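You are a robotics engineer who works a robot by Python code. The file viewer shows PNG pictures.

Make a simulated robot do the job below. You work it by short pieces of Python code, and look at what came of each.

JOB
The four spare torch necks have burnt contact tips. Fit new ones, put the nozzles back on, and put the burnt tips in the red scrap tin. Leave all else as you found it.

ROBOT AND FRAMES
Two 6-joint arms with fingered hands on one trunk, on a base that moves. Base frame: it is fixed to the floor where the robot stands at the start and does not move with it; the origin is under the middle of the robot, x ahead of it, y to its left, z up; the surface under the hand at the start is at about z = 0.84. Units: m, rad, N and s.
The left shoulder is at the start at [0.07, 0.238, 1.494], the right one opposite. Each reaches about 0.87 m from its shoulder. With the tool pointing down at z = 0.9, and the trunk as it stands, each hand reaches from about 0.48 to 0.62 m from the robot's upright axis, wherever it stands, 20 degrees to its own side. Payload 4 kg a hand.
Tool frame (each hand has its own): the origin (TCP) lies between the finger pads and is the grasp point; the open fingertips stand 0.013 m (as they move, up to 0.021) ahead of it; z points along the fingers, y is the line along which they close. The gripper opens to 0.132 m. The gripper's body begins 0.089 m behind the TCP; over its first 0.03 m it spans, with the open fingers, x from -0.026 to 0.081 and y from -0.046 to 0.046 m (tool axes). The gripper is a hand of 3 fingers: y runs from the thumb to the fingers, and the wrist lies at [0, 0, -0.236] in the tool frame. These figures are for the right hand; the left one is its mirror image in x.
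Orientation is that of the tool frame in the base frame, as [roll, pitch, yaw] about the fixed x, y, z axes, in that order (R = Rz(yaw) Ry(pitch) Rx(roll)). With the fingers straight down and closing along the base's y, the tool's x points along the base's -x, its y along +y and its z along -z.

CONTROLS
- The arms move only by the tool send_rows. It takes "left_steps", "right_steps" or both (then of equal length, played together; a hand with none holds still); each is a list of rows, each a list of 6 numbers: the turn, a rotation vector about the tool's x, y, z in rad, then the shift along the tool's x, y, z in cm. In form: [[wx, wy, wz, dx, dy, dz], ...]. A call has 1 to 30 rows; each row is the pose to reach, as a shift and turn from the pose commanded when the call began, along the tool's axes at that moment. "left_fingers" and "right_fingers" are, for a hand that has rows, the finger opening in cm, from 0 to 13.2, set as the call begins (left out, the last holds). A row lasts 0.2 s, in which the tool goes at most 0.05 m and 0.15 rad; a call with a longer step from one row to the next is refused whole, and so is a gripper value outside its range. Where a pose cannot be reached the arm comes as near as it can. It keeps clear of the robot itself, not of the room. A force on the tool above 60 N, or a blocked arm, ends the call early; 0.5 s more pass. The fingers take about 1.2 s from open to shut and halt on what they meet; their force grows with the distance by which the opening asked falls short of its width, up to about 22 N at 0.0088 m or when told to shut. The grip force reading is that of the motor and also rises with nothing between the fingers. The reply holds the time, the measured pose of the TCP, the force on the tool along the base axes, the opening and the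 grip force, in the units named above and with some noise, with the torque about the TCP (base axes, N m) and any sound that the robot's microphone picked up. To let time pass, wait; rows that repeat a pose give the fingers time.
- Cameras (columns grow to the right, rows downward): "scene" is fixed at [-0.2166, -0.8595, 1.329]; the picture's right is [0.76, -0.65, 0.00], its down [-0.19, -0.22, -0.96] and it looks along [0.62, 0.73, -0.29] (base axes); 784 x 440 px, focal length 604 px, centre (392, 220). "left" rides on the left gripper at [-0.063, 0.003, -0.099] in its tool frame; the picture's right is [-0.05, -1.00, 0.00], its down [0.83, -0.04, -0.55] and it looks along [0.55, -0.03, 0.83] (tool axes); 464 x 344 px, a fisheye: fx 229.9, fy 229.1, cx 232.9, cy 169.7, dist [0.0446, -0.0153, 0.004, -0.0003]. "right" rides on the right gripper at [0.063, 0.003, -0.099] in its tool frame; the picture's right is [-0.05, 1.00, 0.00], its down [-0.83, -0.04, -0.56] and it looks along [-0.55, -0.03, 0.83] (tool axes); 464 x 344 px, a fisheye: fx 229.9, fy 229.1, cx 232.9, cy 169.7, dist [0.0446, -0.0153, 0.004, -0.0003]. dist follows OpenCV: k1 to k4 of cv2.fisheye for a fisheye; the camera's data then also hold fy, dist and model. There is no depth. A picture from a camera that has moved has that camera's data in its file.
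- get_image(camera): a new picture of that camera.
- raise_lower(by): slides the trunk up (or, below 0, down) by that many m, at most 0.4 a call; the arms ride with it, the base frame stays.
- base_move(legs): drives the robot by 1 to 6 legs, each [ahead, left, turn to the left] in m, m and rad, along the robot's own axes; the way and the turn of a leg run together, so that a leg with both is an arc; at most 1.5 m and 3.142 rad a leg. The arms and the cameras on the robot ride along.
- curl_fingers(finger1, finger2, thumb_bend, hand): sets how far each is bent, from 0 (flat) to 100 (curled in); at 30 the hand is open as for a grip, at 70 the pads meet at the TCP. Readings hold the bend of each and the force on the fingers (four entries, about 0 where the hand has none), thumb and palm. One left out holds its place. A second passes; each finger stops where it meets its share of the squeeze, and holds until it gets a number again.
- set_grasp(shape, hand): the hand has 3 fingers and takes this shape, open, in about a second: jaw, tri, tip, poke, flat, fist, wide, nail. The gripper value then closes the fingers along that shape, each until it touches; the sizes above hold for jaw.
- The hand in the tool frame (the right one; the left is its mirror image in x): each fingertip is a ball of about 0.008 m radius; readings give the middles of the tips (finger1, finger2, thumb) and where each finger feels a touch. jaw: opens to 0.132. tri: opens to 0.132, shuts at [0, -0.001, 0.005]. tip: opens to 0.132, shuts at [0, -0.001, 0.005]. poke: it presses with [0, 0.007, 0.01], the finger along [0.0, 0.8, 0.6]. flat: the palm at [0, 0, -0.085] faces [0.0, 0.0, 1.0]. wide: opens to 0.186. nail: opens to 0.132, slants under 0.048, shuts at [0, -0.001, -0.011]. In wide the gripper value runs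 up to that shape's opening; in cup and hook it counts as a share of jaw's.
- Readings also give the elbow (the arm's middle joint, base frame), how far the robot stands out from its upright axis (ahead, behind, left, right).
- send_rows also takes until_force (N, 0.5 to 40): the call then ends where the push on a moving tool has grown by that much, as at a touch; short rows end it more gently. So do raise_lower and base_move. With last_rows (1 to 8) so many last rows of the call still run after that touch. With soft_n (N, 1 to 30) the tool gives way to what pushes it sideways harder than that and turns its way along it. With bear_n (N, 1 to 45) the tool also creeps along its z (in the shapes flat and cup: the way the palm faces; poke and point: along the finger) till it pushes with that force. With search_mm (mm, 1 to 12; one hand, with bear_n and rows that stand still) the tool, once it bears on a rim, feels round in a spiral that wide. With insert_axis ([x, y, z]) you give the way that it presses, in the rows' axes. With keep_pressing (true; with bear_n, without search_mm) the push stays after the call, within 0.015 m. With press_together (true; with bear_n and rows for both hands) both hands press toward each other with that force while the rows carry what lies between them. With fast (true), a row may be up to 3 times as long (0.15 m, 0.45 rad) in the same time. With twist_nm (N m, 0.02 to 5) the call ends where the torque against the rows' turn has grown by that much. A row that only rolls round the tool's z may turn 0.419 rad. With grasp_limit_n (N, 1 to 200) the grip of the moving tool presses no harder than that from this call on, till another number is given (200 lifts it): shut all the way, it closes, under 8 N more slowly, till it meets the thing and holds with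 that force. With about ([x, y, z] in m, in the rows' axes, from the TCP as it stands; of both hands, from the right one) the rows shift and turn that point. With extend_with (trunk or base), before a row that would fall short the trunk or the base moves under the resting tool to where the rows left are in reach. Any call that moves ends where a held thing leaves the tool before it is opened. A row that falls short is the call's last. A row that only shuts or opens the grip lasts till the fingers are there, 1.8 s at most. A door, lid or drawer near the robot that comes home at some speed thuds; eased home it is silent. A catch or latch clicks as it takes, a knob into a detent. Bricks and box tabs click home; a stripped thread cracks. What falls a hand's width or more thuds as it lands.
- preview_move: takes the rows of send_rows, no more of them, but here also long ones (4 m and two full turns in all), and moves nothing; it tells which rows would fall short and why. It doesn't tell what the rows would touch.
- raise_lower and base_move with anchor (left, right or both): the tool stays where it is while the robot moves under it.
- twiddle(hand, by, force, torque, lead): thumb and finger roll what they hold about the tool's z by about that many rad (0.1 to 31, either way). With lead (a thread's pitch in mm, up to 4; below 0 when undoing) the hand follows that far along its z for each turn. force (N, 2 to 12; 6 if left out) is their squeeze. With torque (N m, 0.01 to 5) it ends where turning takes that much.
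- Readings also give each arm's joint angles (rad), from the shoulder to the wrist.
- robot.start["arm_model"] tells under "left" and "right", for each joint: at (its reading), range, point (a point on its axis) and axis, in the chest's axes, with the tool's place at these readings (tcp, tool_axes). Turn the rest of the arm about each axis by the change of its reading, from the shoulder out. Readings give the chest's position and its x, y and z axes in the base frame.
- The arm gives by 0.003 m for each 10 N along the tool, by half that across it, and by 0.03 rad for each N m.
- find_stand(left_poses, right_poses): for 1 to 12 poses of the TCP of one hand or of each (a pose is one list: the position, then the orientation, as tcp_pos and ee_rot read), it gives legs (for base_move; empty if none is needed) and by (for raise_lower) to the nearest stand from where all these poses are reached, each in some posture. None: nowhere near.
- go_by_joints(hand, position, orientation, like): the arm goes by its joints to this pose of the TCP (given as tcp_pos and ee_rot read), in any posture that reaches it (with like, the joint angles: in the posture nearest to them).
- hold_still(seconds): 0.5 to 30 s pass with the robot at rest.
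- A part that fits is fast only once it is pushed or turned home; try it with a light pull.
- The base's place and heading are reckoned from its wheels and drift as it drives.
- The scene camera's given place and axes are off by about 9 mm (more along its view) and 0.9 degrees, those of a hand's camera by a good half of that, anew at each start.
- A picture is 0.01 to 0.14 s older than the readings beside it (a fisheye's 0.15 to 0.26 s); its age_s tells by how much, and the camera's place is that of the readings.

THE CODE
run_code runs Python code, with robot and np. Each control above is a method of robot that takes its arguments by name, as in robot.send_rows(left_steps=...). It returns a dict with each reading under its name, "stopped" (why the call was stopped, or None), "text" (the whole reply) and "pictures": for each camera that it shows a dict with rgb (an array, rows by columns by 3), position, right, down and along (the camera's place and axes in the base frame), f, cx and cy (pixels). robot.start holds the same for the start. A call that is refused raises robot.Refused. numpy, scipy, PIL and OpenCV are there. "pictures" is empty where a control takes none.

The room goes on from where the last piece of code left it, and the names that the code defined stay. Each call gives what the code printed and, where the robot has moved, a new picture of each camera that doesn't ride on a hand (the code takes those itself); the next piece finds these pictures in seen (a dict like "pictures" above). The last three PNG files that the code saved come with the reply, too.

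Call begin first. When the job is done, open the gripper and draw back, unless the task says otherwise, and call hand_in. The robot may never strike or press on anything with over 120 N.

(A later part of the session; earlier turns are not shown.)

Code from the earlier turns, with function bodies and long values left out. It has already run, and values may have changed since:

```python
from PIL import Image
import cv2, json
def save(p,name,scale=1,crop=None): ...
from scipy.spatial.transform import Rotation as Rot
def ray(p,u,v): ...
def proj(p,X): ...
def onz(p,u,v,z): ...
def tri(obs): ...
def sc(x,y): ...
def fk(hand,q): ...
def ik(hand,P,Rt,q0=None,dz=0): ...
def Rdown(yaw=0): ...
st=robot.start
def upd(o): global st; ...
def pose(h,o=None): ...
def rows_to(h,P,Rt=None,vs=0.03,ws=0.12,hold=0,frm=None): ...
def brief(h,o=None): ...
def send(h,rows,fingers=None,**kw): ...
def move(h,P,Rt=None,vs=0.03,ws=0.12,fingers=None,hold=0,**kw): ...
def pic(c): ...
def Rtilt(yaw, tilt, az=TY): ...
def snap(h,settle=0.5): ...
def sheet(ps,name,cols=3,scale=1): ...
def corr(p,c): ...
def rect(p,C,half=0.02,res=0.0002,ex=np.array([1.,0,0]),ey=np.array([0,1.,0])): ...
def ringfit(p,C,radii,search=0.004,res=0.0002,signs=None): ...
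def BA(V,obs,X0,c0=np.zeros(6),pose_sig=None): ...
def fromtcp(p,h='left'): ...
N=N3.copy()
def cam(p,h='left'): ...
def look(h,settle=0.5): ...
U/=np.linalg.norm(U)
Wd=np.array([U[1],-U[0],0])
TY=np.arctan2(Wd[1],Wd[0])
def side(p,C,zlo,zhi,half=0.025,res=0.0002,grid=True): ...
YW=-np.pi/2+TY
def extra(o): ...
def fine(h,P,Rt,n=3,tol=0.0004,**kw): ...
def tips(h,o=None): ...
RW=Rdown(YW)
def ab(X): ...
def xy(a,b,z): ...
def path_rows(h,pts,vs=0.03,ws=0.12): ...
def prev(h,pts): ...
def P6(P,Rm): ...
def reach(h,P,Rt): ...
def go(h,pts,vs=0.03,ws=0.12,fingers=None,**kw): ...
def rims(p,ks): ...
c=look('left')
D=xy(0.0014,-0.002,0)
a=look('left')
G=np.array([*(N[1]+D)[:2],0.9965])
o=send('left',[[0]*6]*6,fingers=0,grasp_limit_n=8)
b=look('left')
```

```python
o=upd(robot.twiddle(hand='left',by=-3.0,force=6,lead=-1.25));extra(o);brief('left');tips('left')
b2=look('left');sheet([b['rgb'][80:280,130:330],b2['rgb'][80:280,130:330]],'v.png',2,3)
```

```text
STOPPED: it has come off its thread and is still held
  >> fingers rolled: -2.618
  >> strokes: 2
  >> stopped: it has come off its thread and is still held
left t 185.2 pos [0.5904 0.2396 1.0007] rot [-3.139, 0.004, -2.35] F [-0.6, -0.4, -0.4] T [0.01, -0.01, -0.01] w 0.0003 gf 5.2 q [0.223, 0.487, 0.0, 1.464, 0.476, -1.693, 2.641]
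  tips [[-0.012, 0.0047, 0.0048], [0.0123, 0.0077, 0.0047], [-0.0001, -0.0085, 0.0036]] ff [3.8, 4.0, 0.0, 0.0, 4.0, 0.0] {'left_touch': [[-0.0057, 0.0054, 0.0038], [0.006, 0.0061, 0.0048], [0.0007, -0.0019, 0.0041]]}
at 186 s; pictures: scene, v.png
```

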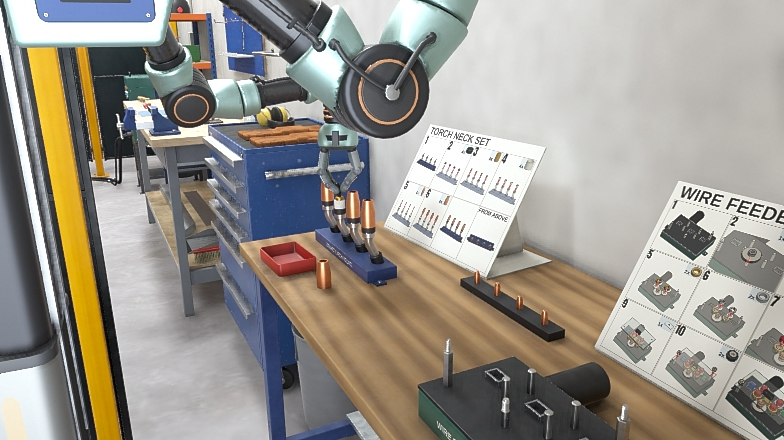

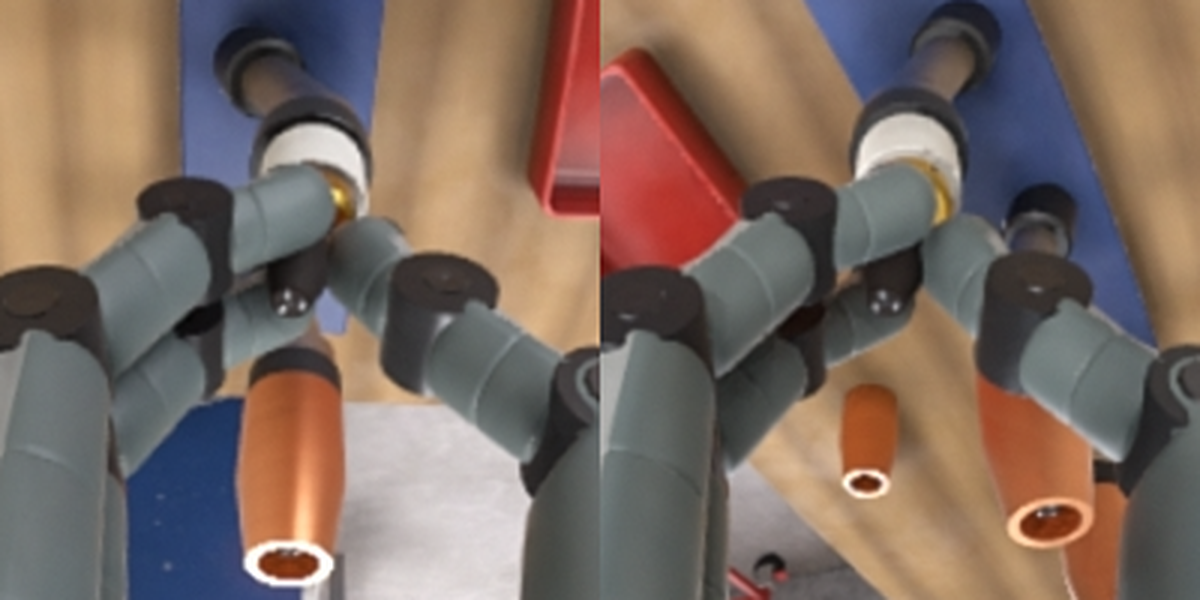

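```python
ims=[]
for j in range(3):
    o=send('left',[[0,0,0,0,0,-0.1*(i+1)] for i in range(6)],until_force=3);brief('left');tips('left')
    b2=look('left');ims.append(b2['rgb'][80:280,130:330])
    if o['stopped']: break
sheet(ims,'v.png',3,2.3);save(pic('scene'),'s.png',8,(305,160,375,240))
```

```text
left t 187.2 pos [0.5921 0.2414 1.0071] rot [-3.138, 0.004, -2.35] F [-0.6, 0.3, -0.5] T [0.0, -0.01, -0.01] w 0.0004 gf 8.0 q [0.225, 0.496, 0.0, 1.477, 0.483, -1.705, 2.646]
  tips [[-0.0121, 0.0038, 0.0034], [0.0119, 0.0076, 0.0049], [0.0004, -0.0086, 0.0035]] ff [3.9, 5.0, 0.0, 0.0, 5.0, 0.0] {'left_touch': [[-0.0064, 0.0044, 0.0044], [0.0059, 0.0041, 0.0037], [0.0, -0.0014, 0.0045]]}
left t 189.2 pos [0.591  0.2414 1.0133] rot [-3.138, 0.004, -2.35] F [1.4, -0.2, 0.3] T [0.02, 0.01, 0.01] w 0.0004 gf 8.1 q [0.225, 0.503, 0.0, 1.497, 0.492, -1.724, 2.655]
  tips [[-0.0121, 0.0038, 0.0034], [0.0119, 0.0076, 0.0049], [0.0004, -0.0086, 0.0035]] ff [3.9, 5.2, 0.0, 0.1, 4.9, 0.0] {'left_touch': [[-0.0057, 0.0044, 0.0048], [0.0061, 0.0042, 0.0041], [0.0001, -0.0007, 0.0043]]}
left t 191.2 pos [0.5915 0.2411 1.0194] rot [-3.138, 0.004, -2.35] F [0.5, -0.2, -0.1] T [-0.01, 0.01, 0.01] w 0.0004 gf 7.7 q [0.227, 0.508, 0.0, 1.51, 0.499, -1.738, 2.662]
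  tips [[-0.0121, 0.0038, 0.0034], [0.0119, 0.0076, 0.0049], [0.0004, -0.0086, 0.0035]] ff [3.9, 5.3, 0.1, 0.0, 5.0, 0.0] {'left_touch': [[-0.0057, 0.0042, 0.0048], [0.0061, 0.0047, 0.0035], [0.0003, -0.0014, 0.0036]]}
at 192 s; pictures: scene, v.png, s.png
```

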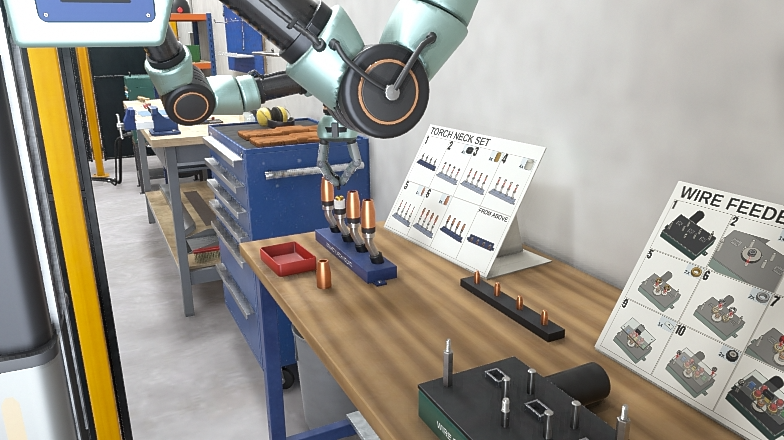

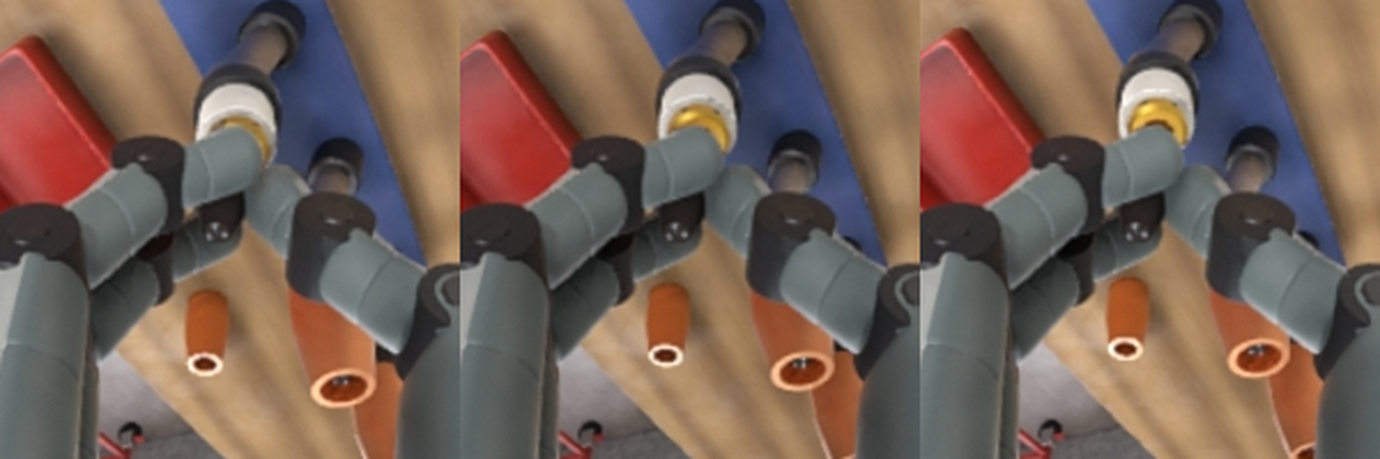

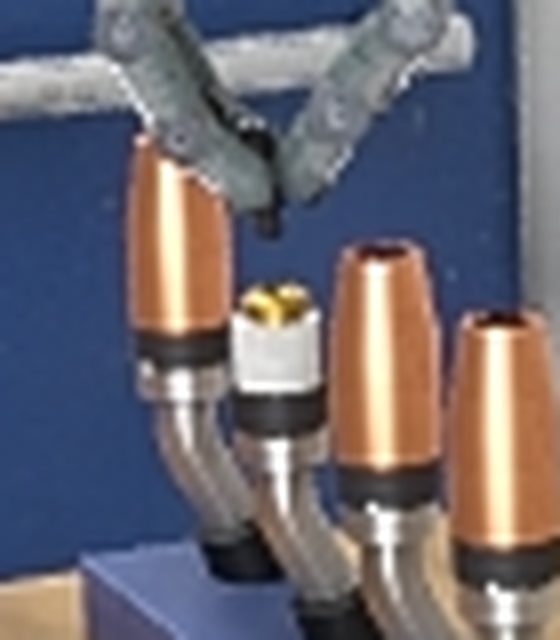

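```python
RT=Rdown(TY-np.pi);TINC=(0.375,0.367)
p,Rm=pose('left')
go('left',[(np.array([p[0],p[1],1.05]),Rm)],vs=0.015)
go('left',[(np.array([p[0],p[1],1.05]),RW)],ws=0.14);tips('left')
go('left',[(xy(.42,.37,1.04),Rdown(TY-2.4)),(xy(*TINC,0.98),RT),(xy(*TINC,0.91),RT)],vs=0.02);tips('left');brief('left')
b=look('left');save(b,'v.png',2)
```

```text
tips [[-0.0121, 0.0038, 0.0034], [0.0119, 0.0076, 0.0049], [0.0004, -0.0086, 0.0035]] ff [3.8, 5.2, 0.0, 0.0, 4.9, 0.0] {'left_touch': [[-0.0062, 0.0039, 0.0042], [0.0051, 0.005, 0.0034], [-0.0004, -0.0012, 0.0035]]}
  tips [[-0.0121, 0.0038, 0.0034], [0.0119, 0.0076, 0.0049], [0.0004, -0.0086, 0.0035]] ff [4.1, 5.3, 0.0, 0.1, 4.8, 0.1] {'left_touch': [[-0.006, 0.0035, 0.0034], [0.006, 0.0062, 0.0039], [0.0004, -0.0014, 0.0035]]}
left t 200.8 pos [0.4581 0.2586 0.9079] rot [-3.139, 0.0, -0.263] F [0.1, -0.6, -0.7] T [0.02, 0.01, 0.03] w 0.0003 gf 8.0 q [-0.225, 0.51, 0.0, 1.676, 0.497, -1.436, -1.454]
at 201 s; pictures: scene, v.png
```

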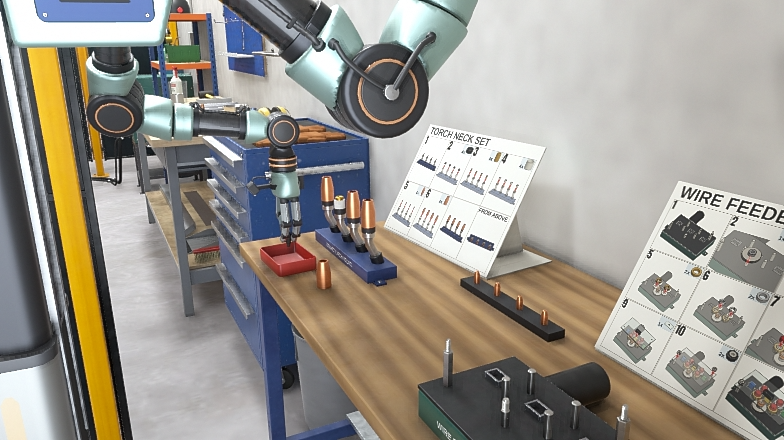

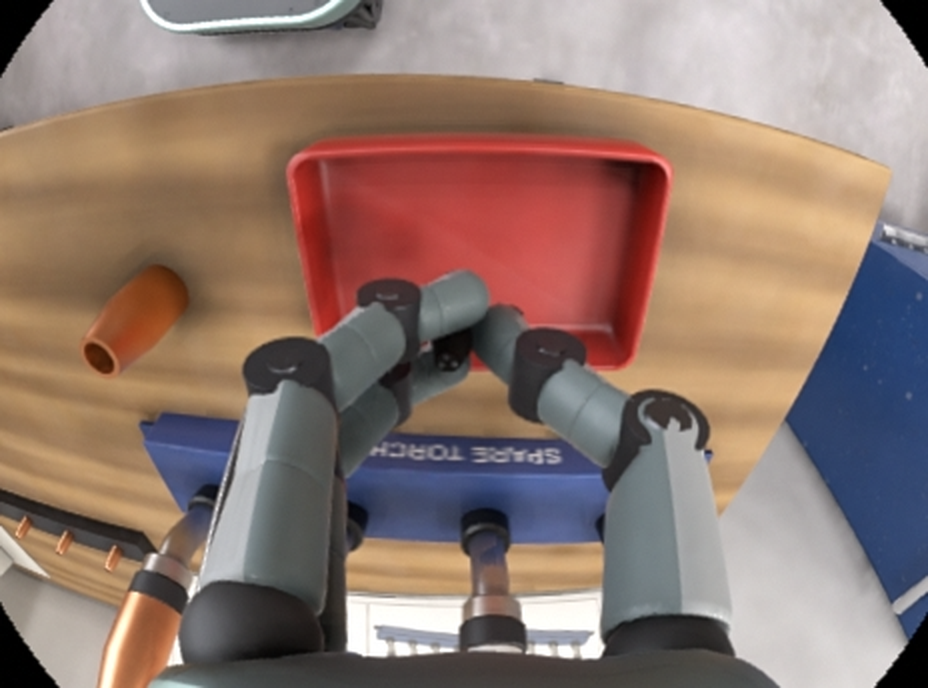

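```python
move('left',xy(*TINC,0.868),RT,vs=0.005,until_force=2.5);brief('left')
send('left',[[0]*6]*5,fingers=2.2);tips('left')
go('left',[(xy(*TINC,0.92),RT)],vs=0.015);b=look('left');save(b,'v.png',4,(130,40,350,220))
```

```text
left t 203.4 pos [0.4547 0.2615 0.8685] rot [-3.137, 0.0, -0.263] F [-0.3, 1.0, -0.4] T [0.02, -0.01, 0.02] w 0.0003 gf 7.4 q [-0.194, 0.443, 0.0, 1.531, 0.443, -1.337, -1.522]
  tips [[-0.0118, 0.0182, 0.0053], [0.0121, 0.0179, 0.0048], [-0.0001, -0.0204, 0.0042]] ff [2.7, 2.7, 0.0, 0.0, 0.1, 0.1] {'left_touch': [[-0.0059, 0.0173, 0.0052], [0.0053, 0.0167, 0.0047], None]}
at 208 s; pictures: scene, v.png
```

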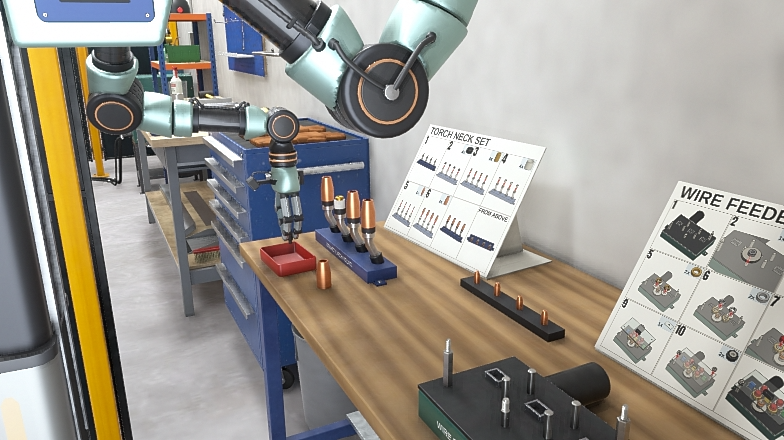

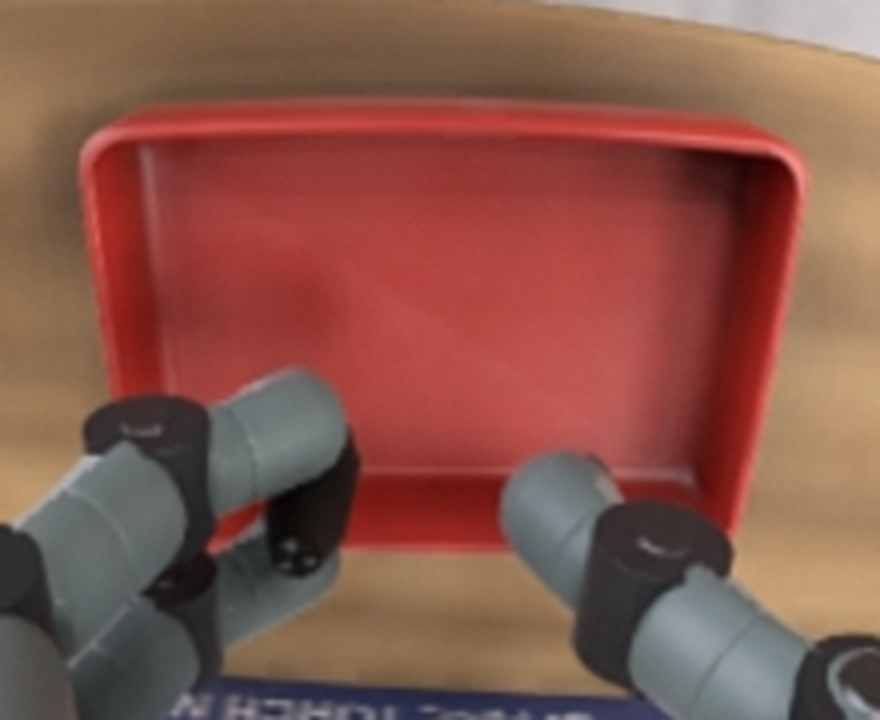

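```python
move('left',xy(*TINC,0.872),RT,vs=0.008,until_force=2.5);brief('left');print(st['left_bend'])
o=upd(robot.curl_fingers(finger1=72,finger2=60,hand='left'));extra(o);tips('left')
b=look('left');save(b,'v.png',4,(110,40,350,240))
```

```text
left t 210.4 pos [0.4552 0.2591 0.8725] rot [3.138, -0.004, -0.262] F [0.8, -0.4, -0.3] T [-0.01, -0.04, 0.0] w 0.0229 gf 0.1 q [-0.201, 0.452, 0.0, 1.552, 0.457, -1.346, -1.513]
[63.0, 63.0, 63.0]
  tips [[-0.0123, 0.014, 0.0063], [0.0122, 0.0248, 0.0046], [-0.0001, -0.0204, 0.0042]] ff [0.0, 0.1, 0.1, 0.0, 0.1, 0.0] {}
at 212 s; pictures: scene, v.png
```

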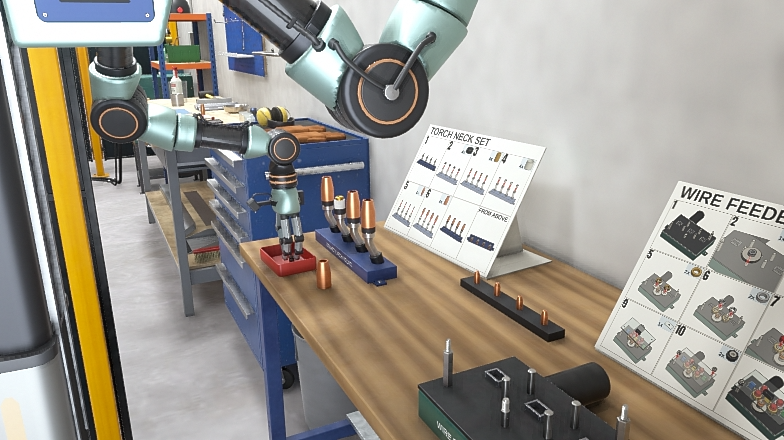

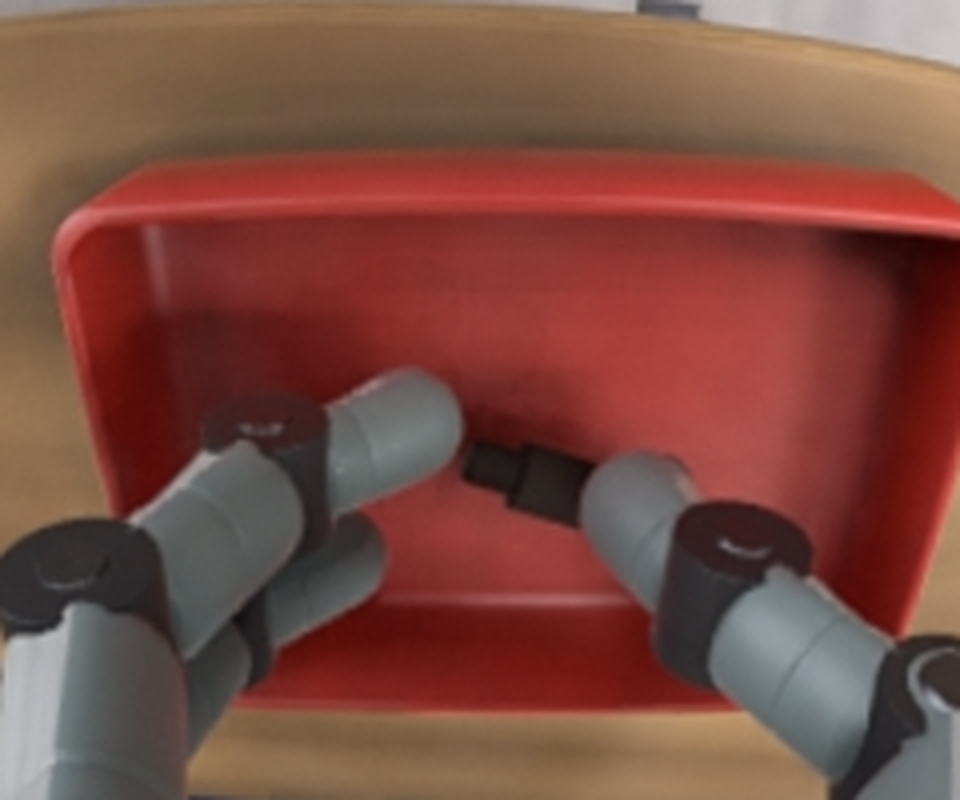

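```python
go('left',[(xy(*TINC,0.905),RT)],vs=0.015,fingers=6);b=look('left')
im1=rect(b,xy(0.378,0.37,0.845),0.03,0.0001,ex=-U,ey=Wd).copy()
for i in range(0,601,100):
    for j in range(0,601,100): cv2.circle(im1,(i,j),2,(0,255,255),-1)
go('left',[(xy(*TINC,0.98),RT),(xy(.42,.39,1.04),Rdown(TY-2.4)),(np.array([*(N[1]+D)[:2],1.04])+0.04*U,RW)],vs=0.025)
c=look('left');im2=rect(c,np.array([*(N[1]+D)[:2],0.979]),0.015,0.00005,ex=-U,ey=Wd).copy()
for i in range(0,601,100):
    for j in range(0,601,100): cv2.circle(im2,(i,j),2,(0,255,255),-1)
print(im1.shape,im2.shape);sheet([im1,im2],'v.png',2);save(c,'l.png',2)
```

```text
(601, 601, 3) (601, 601, 3)
at 218 s; pictures: scene, v.png, l.png
```

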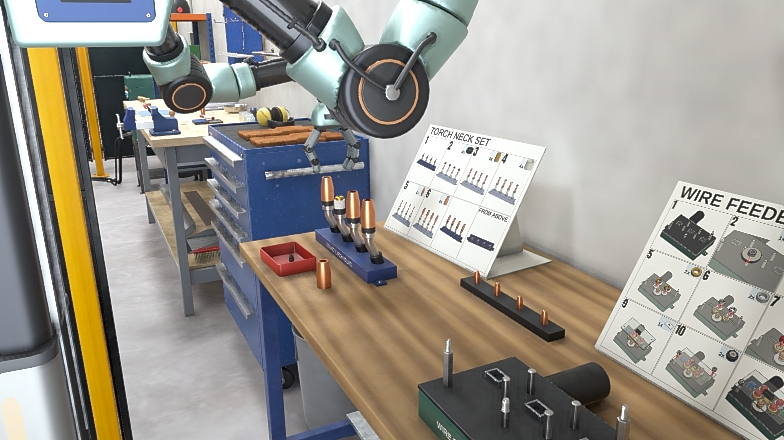

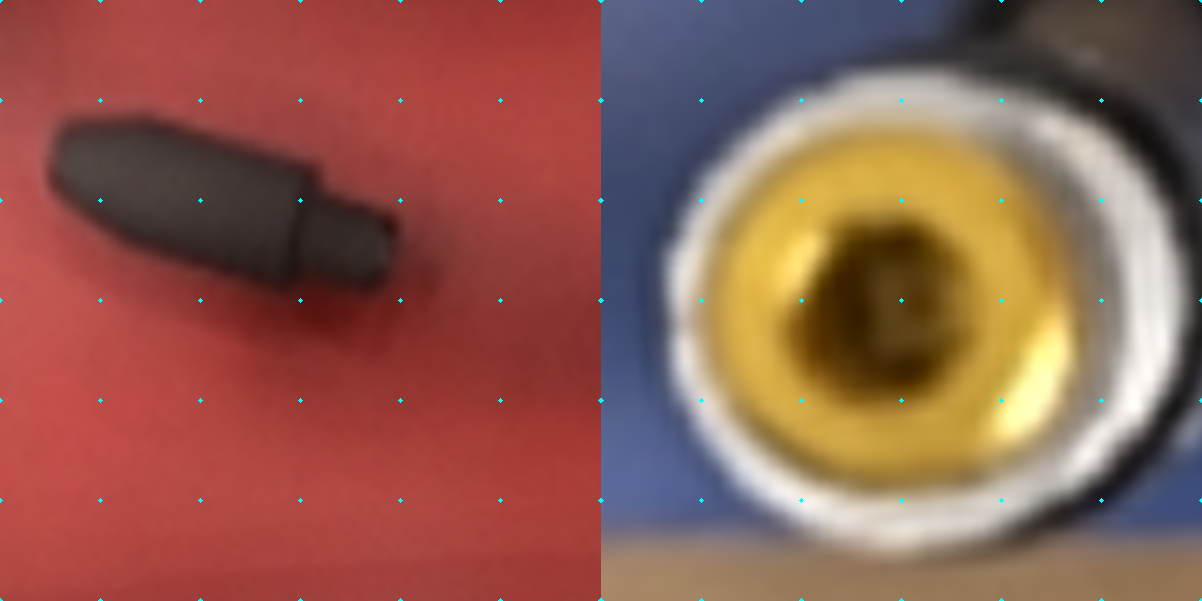

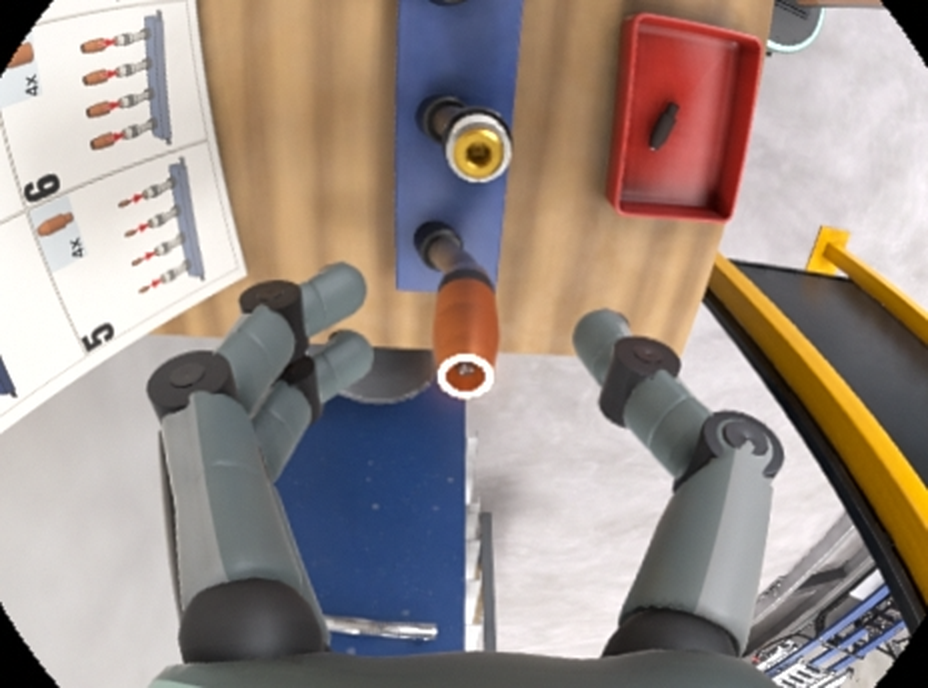

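```python
def heading(): return st['robot x, y, heading'][2]
def rob(x,y,z):
    bx,by,h=st['robot x, y, heading'];return np.array([bx+x*np.cos(h)-y*np.sin(h),by+x*np.sin(h)+y*np.cos(h),z])
def turn_to(h):
    o=upd(robot.base_move(legs=[[0,0,float(h-heading())]]));extra(o);print('base',o['robot x, y, heading'])
def trunk_to(d):
    cur=-st['trunk travel left (down, up)'][1]
    if abs(d-cur)>0.003: o=upd(robot.raise_lower(by=float(d-cur)));extra(o)
    print('trunk',st['trunk travel left (down, up)'])
RK=np.array([[0.664,-0.107,0.878],[0.646,-0.174,0.878],[0.628,-0.241,0.878],[0.611,-0.308,0.878]])
p,Rm=pose('left');go('left',[(p+[0,0,0.02],Rm)])
go('left',[(rob(0.60,0.26,1.06),Rdown(YW+0.3))],fingers=4.0)
turn_to(-0.62);brief('left')
trunk_to(-0.10);brief('left')
go('left',[(np.array([*RK[0][:2],0.93])-0.02*U,RW)]);a=look('left');save(a,'v.png',2);brief('left')
```

```text
base [0.0003, -0.0009, -0.623]
left t 222.6 pos [ 0.6386 -0.1387  1.056 ] rot [-3.137, 0.002, 1.321] F [0.1, -0.1, 0.1] T [0.01, 0.0, -0.02] w 0.0402 gf 0.0 q [0.627, 0.044, 0.0, 1.175, 0.038, -1.801, 0.353]
trunk [-0.84, 0.1]
left t 224.3 pos [ 0.6383 -0.1386  0.9572] rot [-3.137, 0.002, 1.321] F [0.1, 0.9, 0.4] T [0.0, 0.02, 0.02] w 0.0402 gf 0.0 q [0.63, 0.045, 0.0, 1.173, 0.04, -1.801, 0.353]
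left t 225.8 pos [ 0.6586 -0.1264  0.9305] rot [3.141, 0.004, 1.312] F [0.2, 0.8, 0.6] T [-0.01, -0.02, -0.02] w 0.0402 gf 0.0 q [0.654, 0.086, 0.0, 1.037, 0.072, -1.686, 0.316]
at 226 s; pictures: scene, v.png
```

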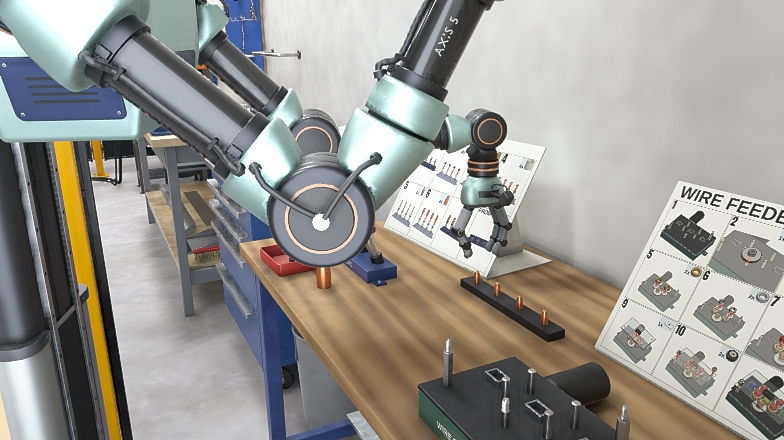

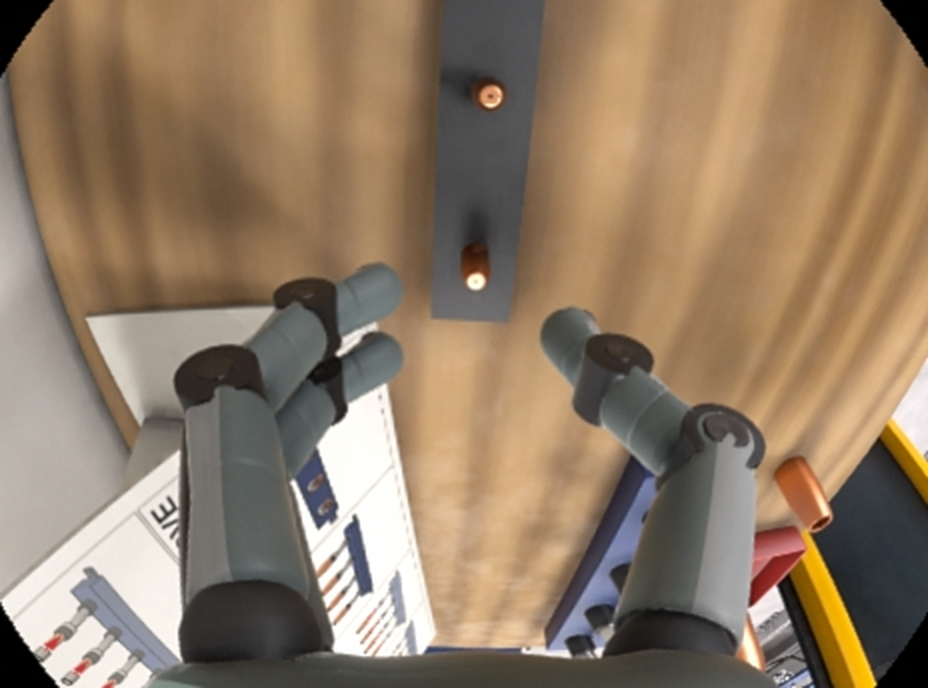

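```python
go('left',[(np.array([*RK[0][:2],0.915])-0.045*U-0.01*Wd,RT)]);b=look('left')
go('left',[(np.array([*RK[0][:2],0.915])-0.04*U-0.03*Wd,Rtilt(TY-np.pi,0.55))]);c=look('left')
sheet([b,c],'v.png',2,1.5)
def gridim(im,step):
    im=im.copy()
    for i in range(0,im.shape[1],step):
        for j in range(0,im.shape[0],step): cv2.circle(im,(i,j),1,(0,255,255),-1)
    return im
sheet([gridim(rect(p,RK[k],0.015,0.0001),50) for k in (0,1) for p in (a,b,c)],'l.png',3)
```

```text
at 231 s; pictures: scene, v.png, l.png
```

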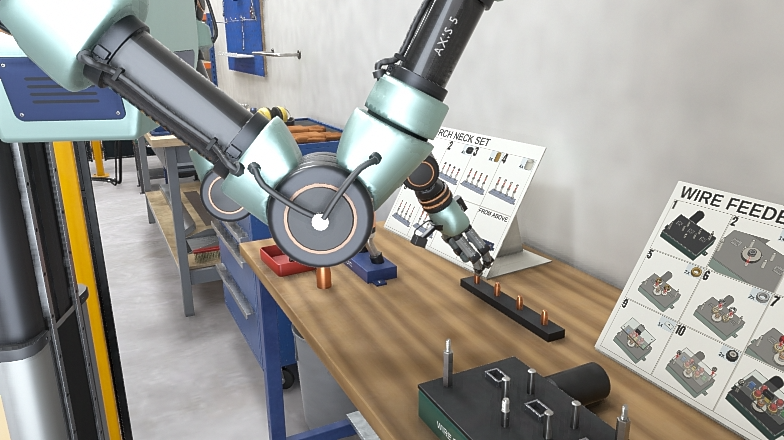

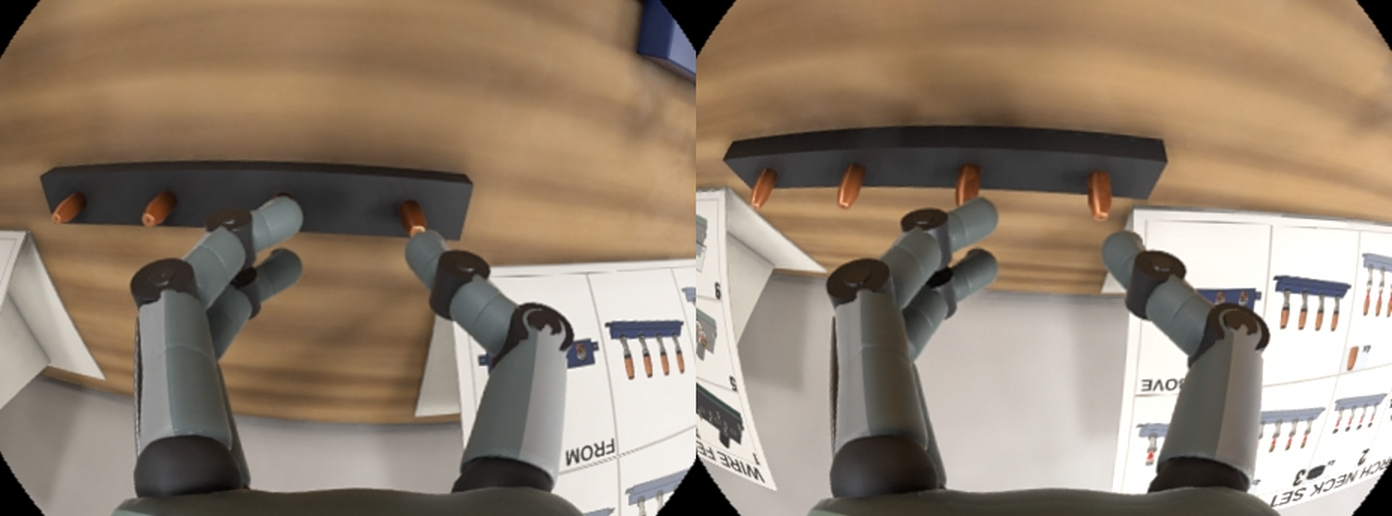

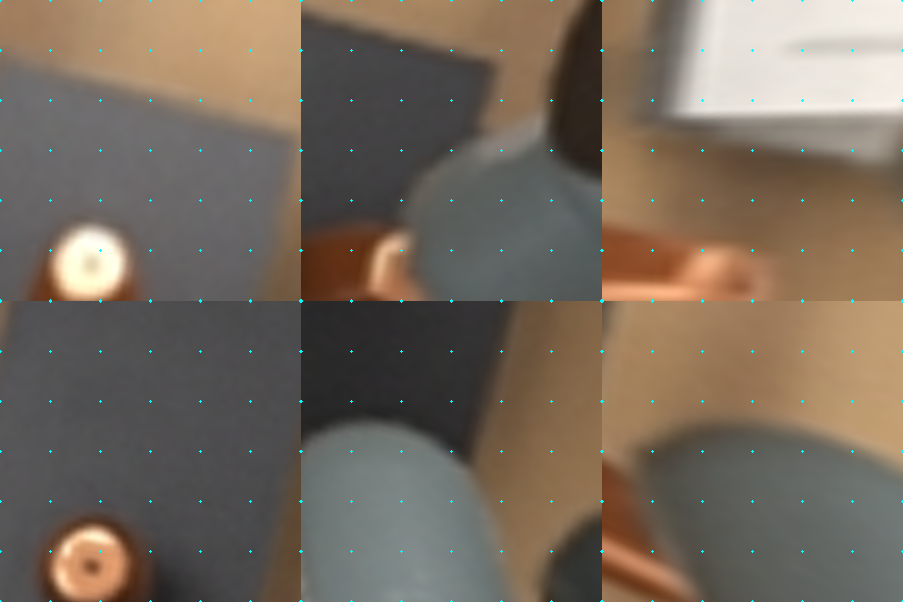

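```python
def rpt(p,C,half,res,px,py): return (p,*proj(p,np.array(C)+[-half+px*res,half-py*res,0]))
X,e=tri([rpt(a,RK[0],.015,1e-4,91,264),rpt(b,RK[0],.015,1e-4,109,270),rpt(c,RK[0],.015,1e-4,126,276)]);print(X,e)
RK[0]=X
_,u,v=rpt(a,RK[1],.015,1e-4,91,266);RK[1]=onz(a,u,v,X[2]);print(RK[1],np.linalg.norm(RK[1]-RK[0]))
RK[2]=2*RK[1]-RK[0];RK[3]=3*RK[1]-2*RK[0];print(RK)
sheet([side(c,RK[k],0.83,0.89,half=0.015,res=0.0001) for k in range(4)],'l.png',4)
```

```text
[ 0.6581 -0.1194  0.8802] [0.0002164519240903055, 0.0003668019094599397, 0.00017713489933886197]
[ 0.6402 -0.1858  0.8802] 0.06874577382400553
[[ 0.6581 -0.1194  0.8802]
 [ 0.6402 -0.1858  0.8802]
 [ 0.6222 -0.2521  0.8802]
 [ 0.6043 -0.3185  0.8802]]
at 231 s; pictures: l.png
```

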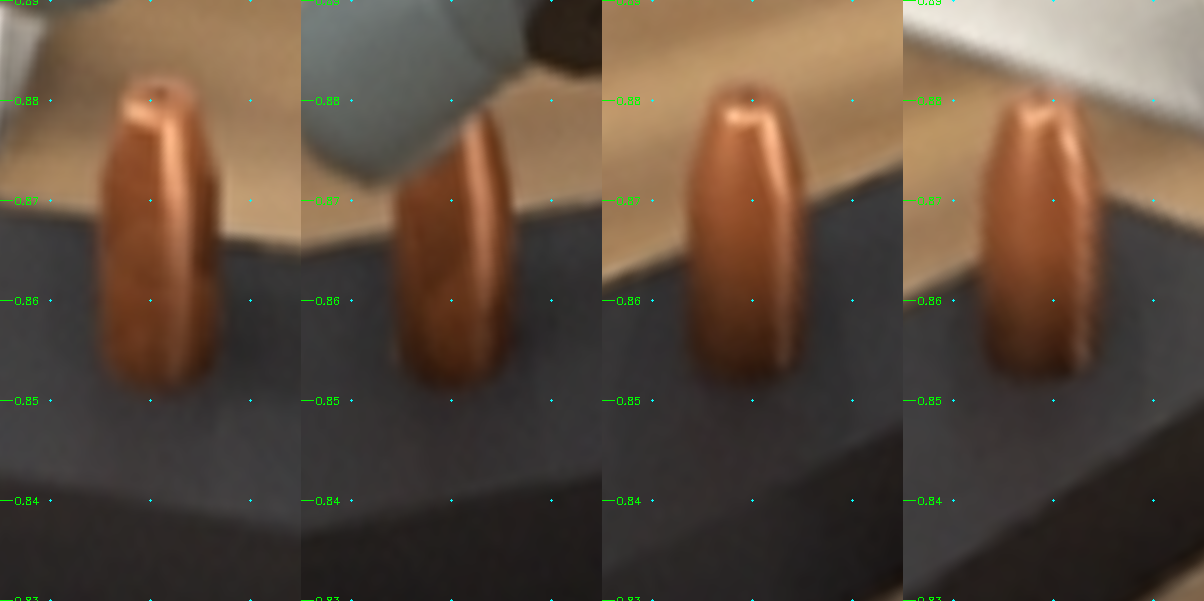

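```python
def settle_at(h,P,Rt,n=7,tol=0.0006,ztol=0.0009,gain=0.6,verbose=False,**kw):
    for i in range(n+1):
        p,Rm=pose(h);e=np.array(P)-p;w=Rot.from_matrix(Rm.T@Rt).as_rotvec()
        if verbose: print(np.round(e*1000,1),np.round(w,3))
        if (np.linalg.norm(e[:2])<tol and abs(e[2])<ztol and np.linalg.norm(w)<0.012) or i==n: break
        g=gain if np.linalg.norm(e)<0.003 else 1
        if np.linalg.norm(w)<0.012: w=w*0
        o=move(h,p+g*e,Rm@Rot.from_rotvec(w*g).as_matrix(),hold=1,**kw)
        if o['stopped']: break
    print('settled',np.round(e*1000,1),'after',i);return e
G=np.array([*RK[0][:2],0.8722])-0.003*RW[:,1]
go('left',[(G+[0,0,0.05]-0.02*U,RT)],fingers=2.4);go('left',[(G+[0,0,0.035],RW)])
print(reach('left',G,RW)[0])
settle_at('left',G+[0,0,0.025],RW)
a=look('left');C,s=ringfit(a,RK[0],[0.0037],search=0.003,res=0.0001,signs=[-1]);print('seen',(C-RK[0])*1000,s)
move('left',G,RW,vs=0.005,until_force=3);settle_at('left',G,RW,verbose=True)
b=look('left');C,s=ringfit(b,RK[0],[0.0037],search=0.003,res=0.0001,signs=[-1]);print('seen',(C-RK[0])*1000,s)
sheet([a['rgb'][80:280,130:330],b['rgb'][80:280,130:330]],'v.png',2,3)
sheet([gridim(rect(p,RK[0],0.015,0.0001),50) for p in (a,b)],'l.png',2)
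```

```text
True
settled [ 0.4 -0.3 -0.4] after 3
seen [-0.2  0.7  0. ] 0.6350304992463927
[-0.7  1.   0.2] [ 0.002  0.    -0.001]
[-0.7  0.9  0. ] [ 0.004  0.    -0.001]
[-0.9 -0.  -0.3] [ 0.004  0.    -0.001]
[-0.9 -0.9 -0.3] [ 0.004  0.    -0.001]
[-0.4 -1.4  0. ] [ 0.004  0.    -0.001]
[0.7 0.8 0. ] [ 0.004  0.    -0.001]
[1.  0.9 0.5] [ 0.004  0.    -0.001]
[-0.5 -1.4 -0.6] [ 0.004  0.    -0.001]
settled [-0.5 -1.4 -0.6] after 7
seen [1.55 0.55 0.  ] 0.6422081043365184
at 245 s; pictures: scene, v.png, l.png
```

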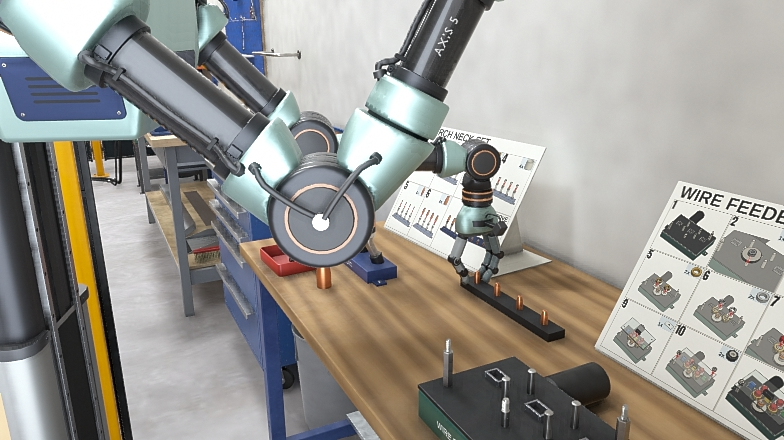

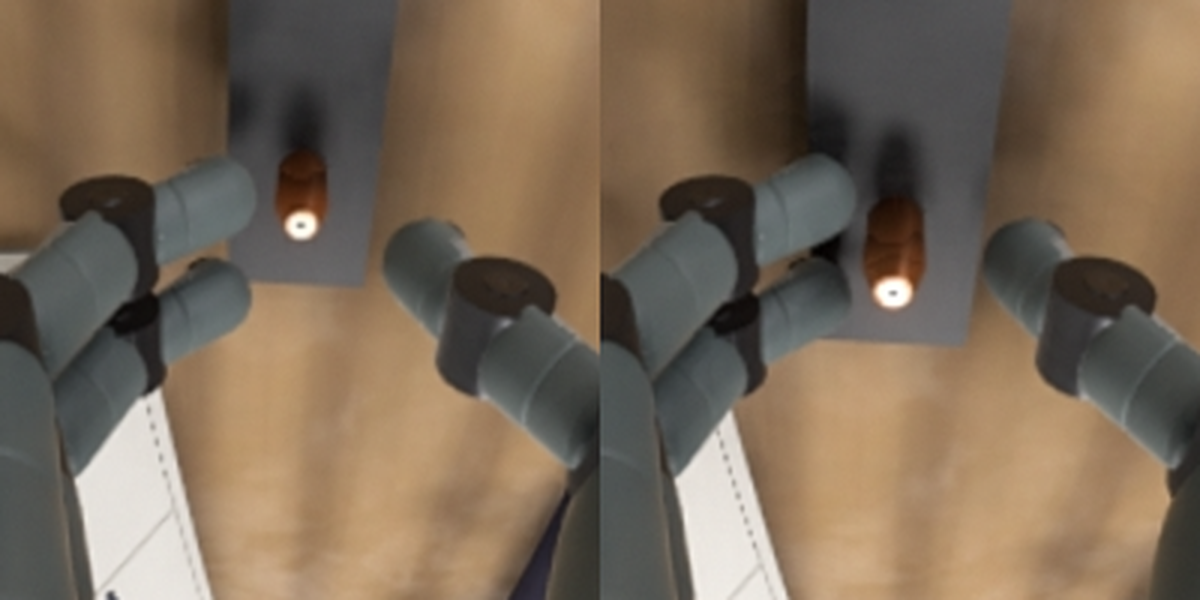

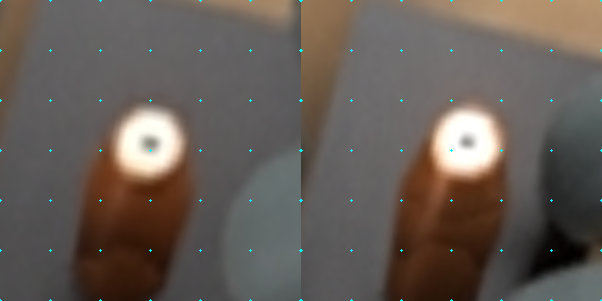

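```python
def intool(p,X): return p['Rt'].T@(np.array(X)-p['tcp'])
print('top in tool',intool(b,C)*1000)
o=send('left',[[0]*6]*8,fingers=0,grasp_limit_n=7);brief('left');tips('left');print(o['left_mean force'])
def toptool(p,zt,guess=(0,0.004),search=0.004):
    C0=p['tcp']+p['Rt']@np.array([guess[0],guess[1],zt]);C,s=ringfit(p,C0,[0.0037],search=search,res=0.0001,signs=[-1]);return intool(p,C),s
a=look('left');print(toptool(a,-0.0075))
o=send('left',[[0,0,0,0,0,-0.1*(i+1)] for i in range(16)],until_force=4);brief('left');tips('left')
b=look('left');print(toptool(b,-0.0075))
sheet([a['rgb'][80:280,130:330],b['rgb'][80:280,130:330]],'v.png',2,3);save(pic('scene'),'s.png',8,(440,225,520,305))
```

```text
top in tool [-0.6535  4.4192 -7.4879]
left t 248.0 pos [ 0.6555 -0.1172  0.8727] rot [3.138, 0.0, 1.312] F [-0.5, -1.2, 0.5] T [-0.01, 0.01, -0.02] w 0.0001 gf 7.4 q [0.634, 0.086, 0.0, 0.888, 0.068, -1.518, 0.305]
  tips [[-0.0113, 0.0079, 0.0058], [0.0117, 0.0025, 0.0045], [-0.0002, -0.0091, 0.0036]] ff [6.2, 3.3, 0.0, 0.0, 5.3, 0.0] {'left_touch': [[-0.006, 0.0053, 0.0055], [0.0048, 0.0044, 0.0041], [-0.0004, -0.0024, 0.0041]]}
[0.35, -0.12, 0.07]
(array([ 0.0012,  0.0043, -0.0075]), np.float64(0.7643767434349773))
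left t 252.1 pos [ 0.6537 -0.1184  0.8883] rot [3.138, 0.0, 1.312] F [0.3, 0.3, -0.1] T [0.01, 0.02, 0.0] w 0.0001 gf 6.9 q [0.628, 0.087, 0.0, 0.951, 0.07, -1.576, 0.309]
  tips [[-0.0113, 0.0079, 0.0058], [0.0117, 0.0025, 0.0045], [-0.0004, -0.0096, 0.0025]] ff [6.1, 3.3, 0.0, 0.1, 5.3, 0.1] {'left_touch': [[-0.0063, 0.0051, 0.0059], [0.0046, 0.0045, 0.0032], [0.0001, -0.0018, 0.0043]]}
(array([ 0.001 ,  0.0044, -0.0075]), np.float64(0.7729938171464236))
at 253 s; pictures: scene, v.png, s.png
```

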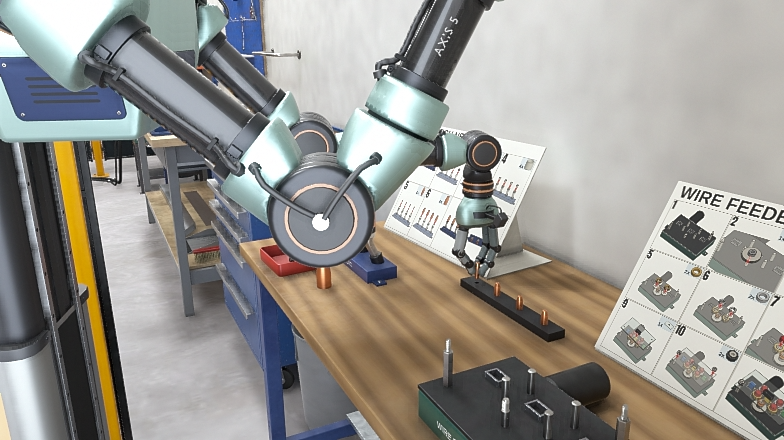

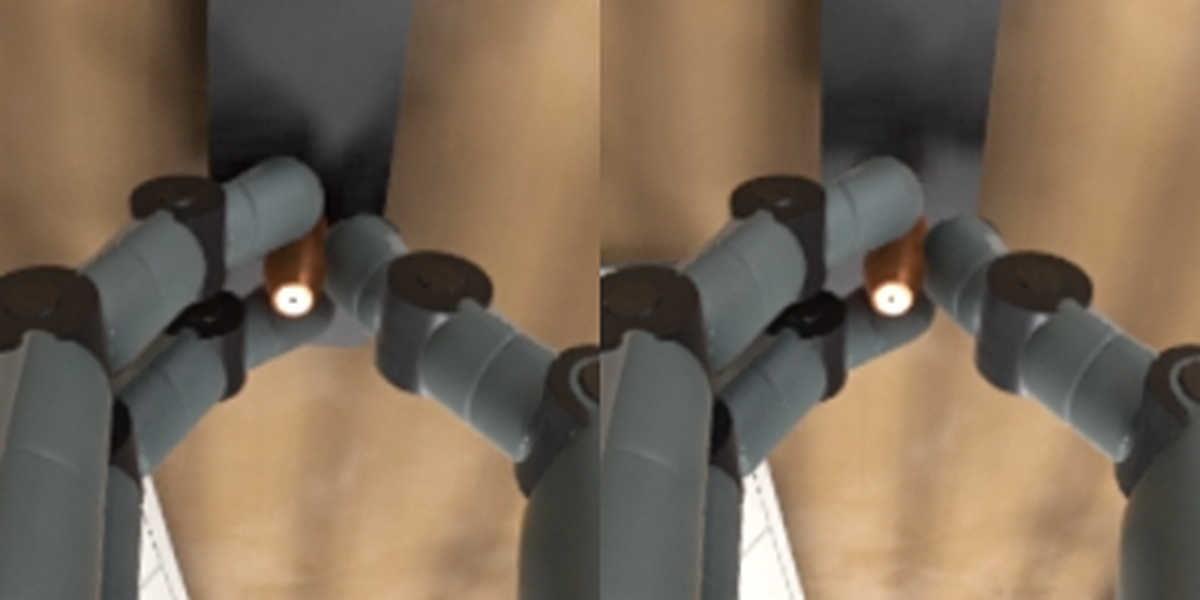

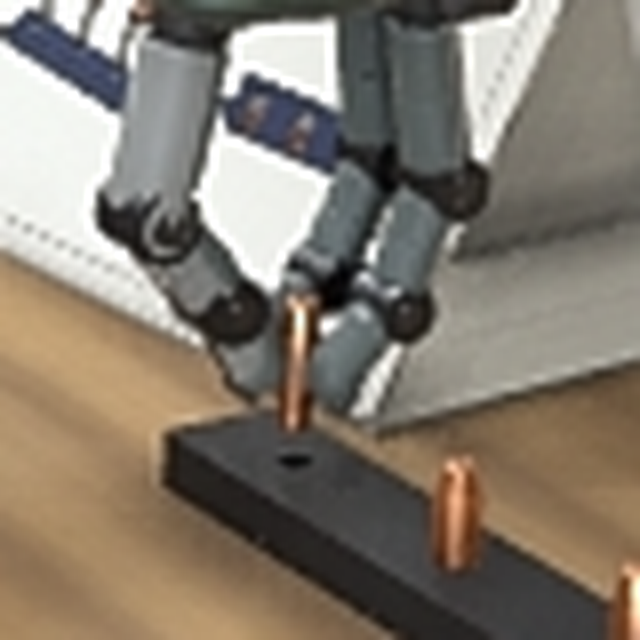

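```python
p,Rm=pose('left');go('left',[(p+[0,0,0.03],Rm),(rob(0.60,0.27,0.96),Rm)],vs=0.015)
trunk_to(0);brief('left');turn_to(-0.33);tips('left')
def avgpic(c,n=4):
    ps=[]
    for i in range(n):
        upd(robot.hold_still(seconds=0.5));ps.append(pic(c))
    q=dict(ps[-1]);q['rgb']=np.mean([p['rgb'] for p in ps],0).astype(np.uint8);return q
ims=[];SV=[]
for yw in [-0.7,-0.7-np.pi/2,-0.7-np.pi]:
    go('left',[(xy(.44,.28,1.03),Rdown(yw))],ws=0.14)
    s_=avgpic('scene',3);p,Rm=pose('left');SV.append((s_,p,Rm));u,v=proj(s_,p-[0,0,0.012]);u=int(u);v=int(v)
    ims.append(np.array(Image.fromarray(s_['rgb'][v-22:v+22,u-18:u+18]).resize((432,528),Image.BICUBIC)))
sheet(ims,'s.png',3);tips('left')
```

```text
trunk [-0.94, 0.0]
left t 256.1 pos [ 0.6472 -0.1296  1.0579] rot [-3.139, -0.004, 1.311] F [0.1, 0.2, 0.1] T [-0.03, 0.03, -0.01] w 0.0001 gf 7.0 q [0.639, 0.068, 0.0, 1.164, 0.054, -1.805, 0.333]
base [0.0022, -0.0025, -0.323]
  tips [[-0.0113, 0.0079, 0.0058], [0.0117, 0.0025, 0.0045], [-0.0004, -0.0096, 0.0025]] ff [6.1, 3.4, 0.0, 0.0, 5.1, 0.0] {'left_touch': [[-0.0061, 0.0054, 0.0063], [0.0054, 0.0042, 0.004], [0.0001, -0.0031, 0.0043]]}
  tips [[-0.0113, 0.0079, 0.0058], [0.0117, 0.0025, 0.0045], [0.0001, -0.0086, 0.0036]] ff [5.9, 3.6, 0.0, 0.1, 4.8, 0.0] {'left_touch': [[-0.0059, 0.0057, 0.0059], [0.0043, 0.0041, 0.0047], [0.0008, -0.0009, 0.0041]]}
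at 270 s; pictures: scene, s.png
```

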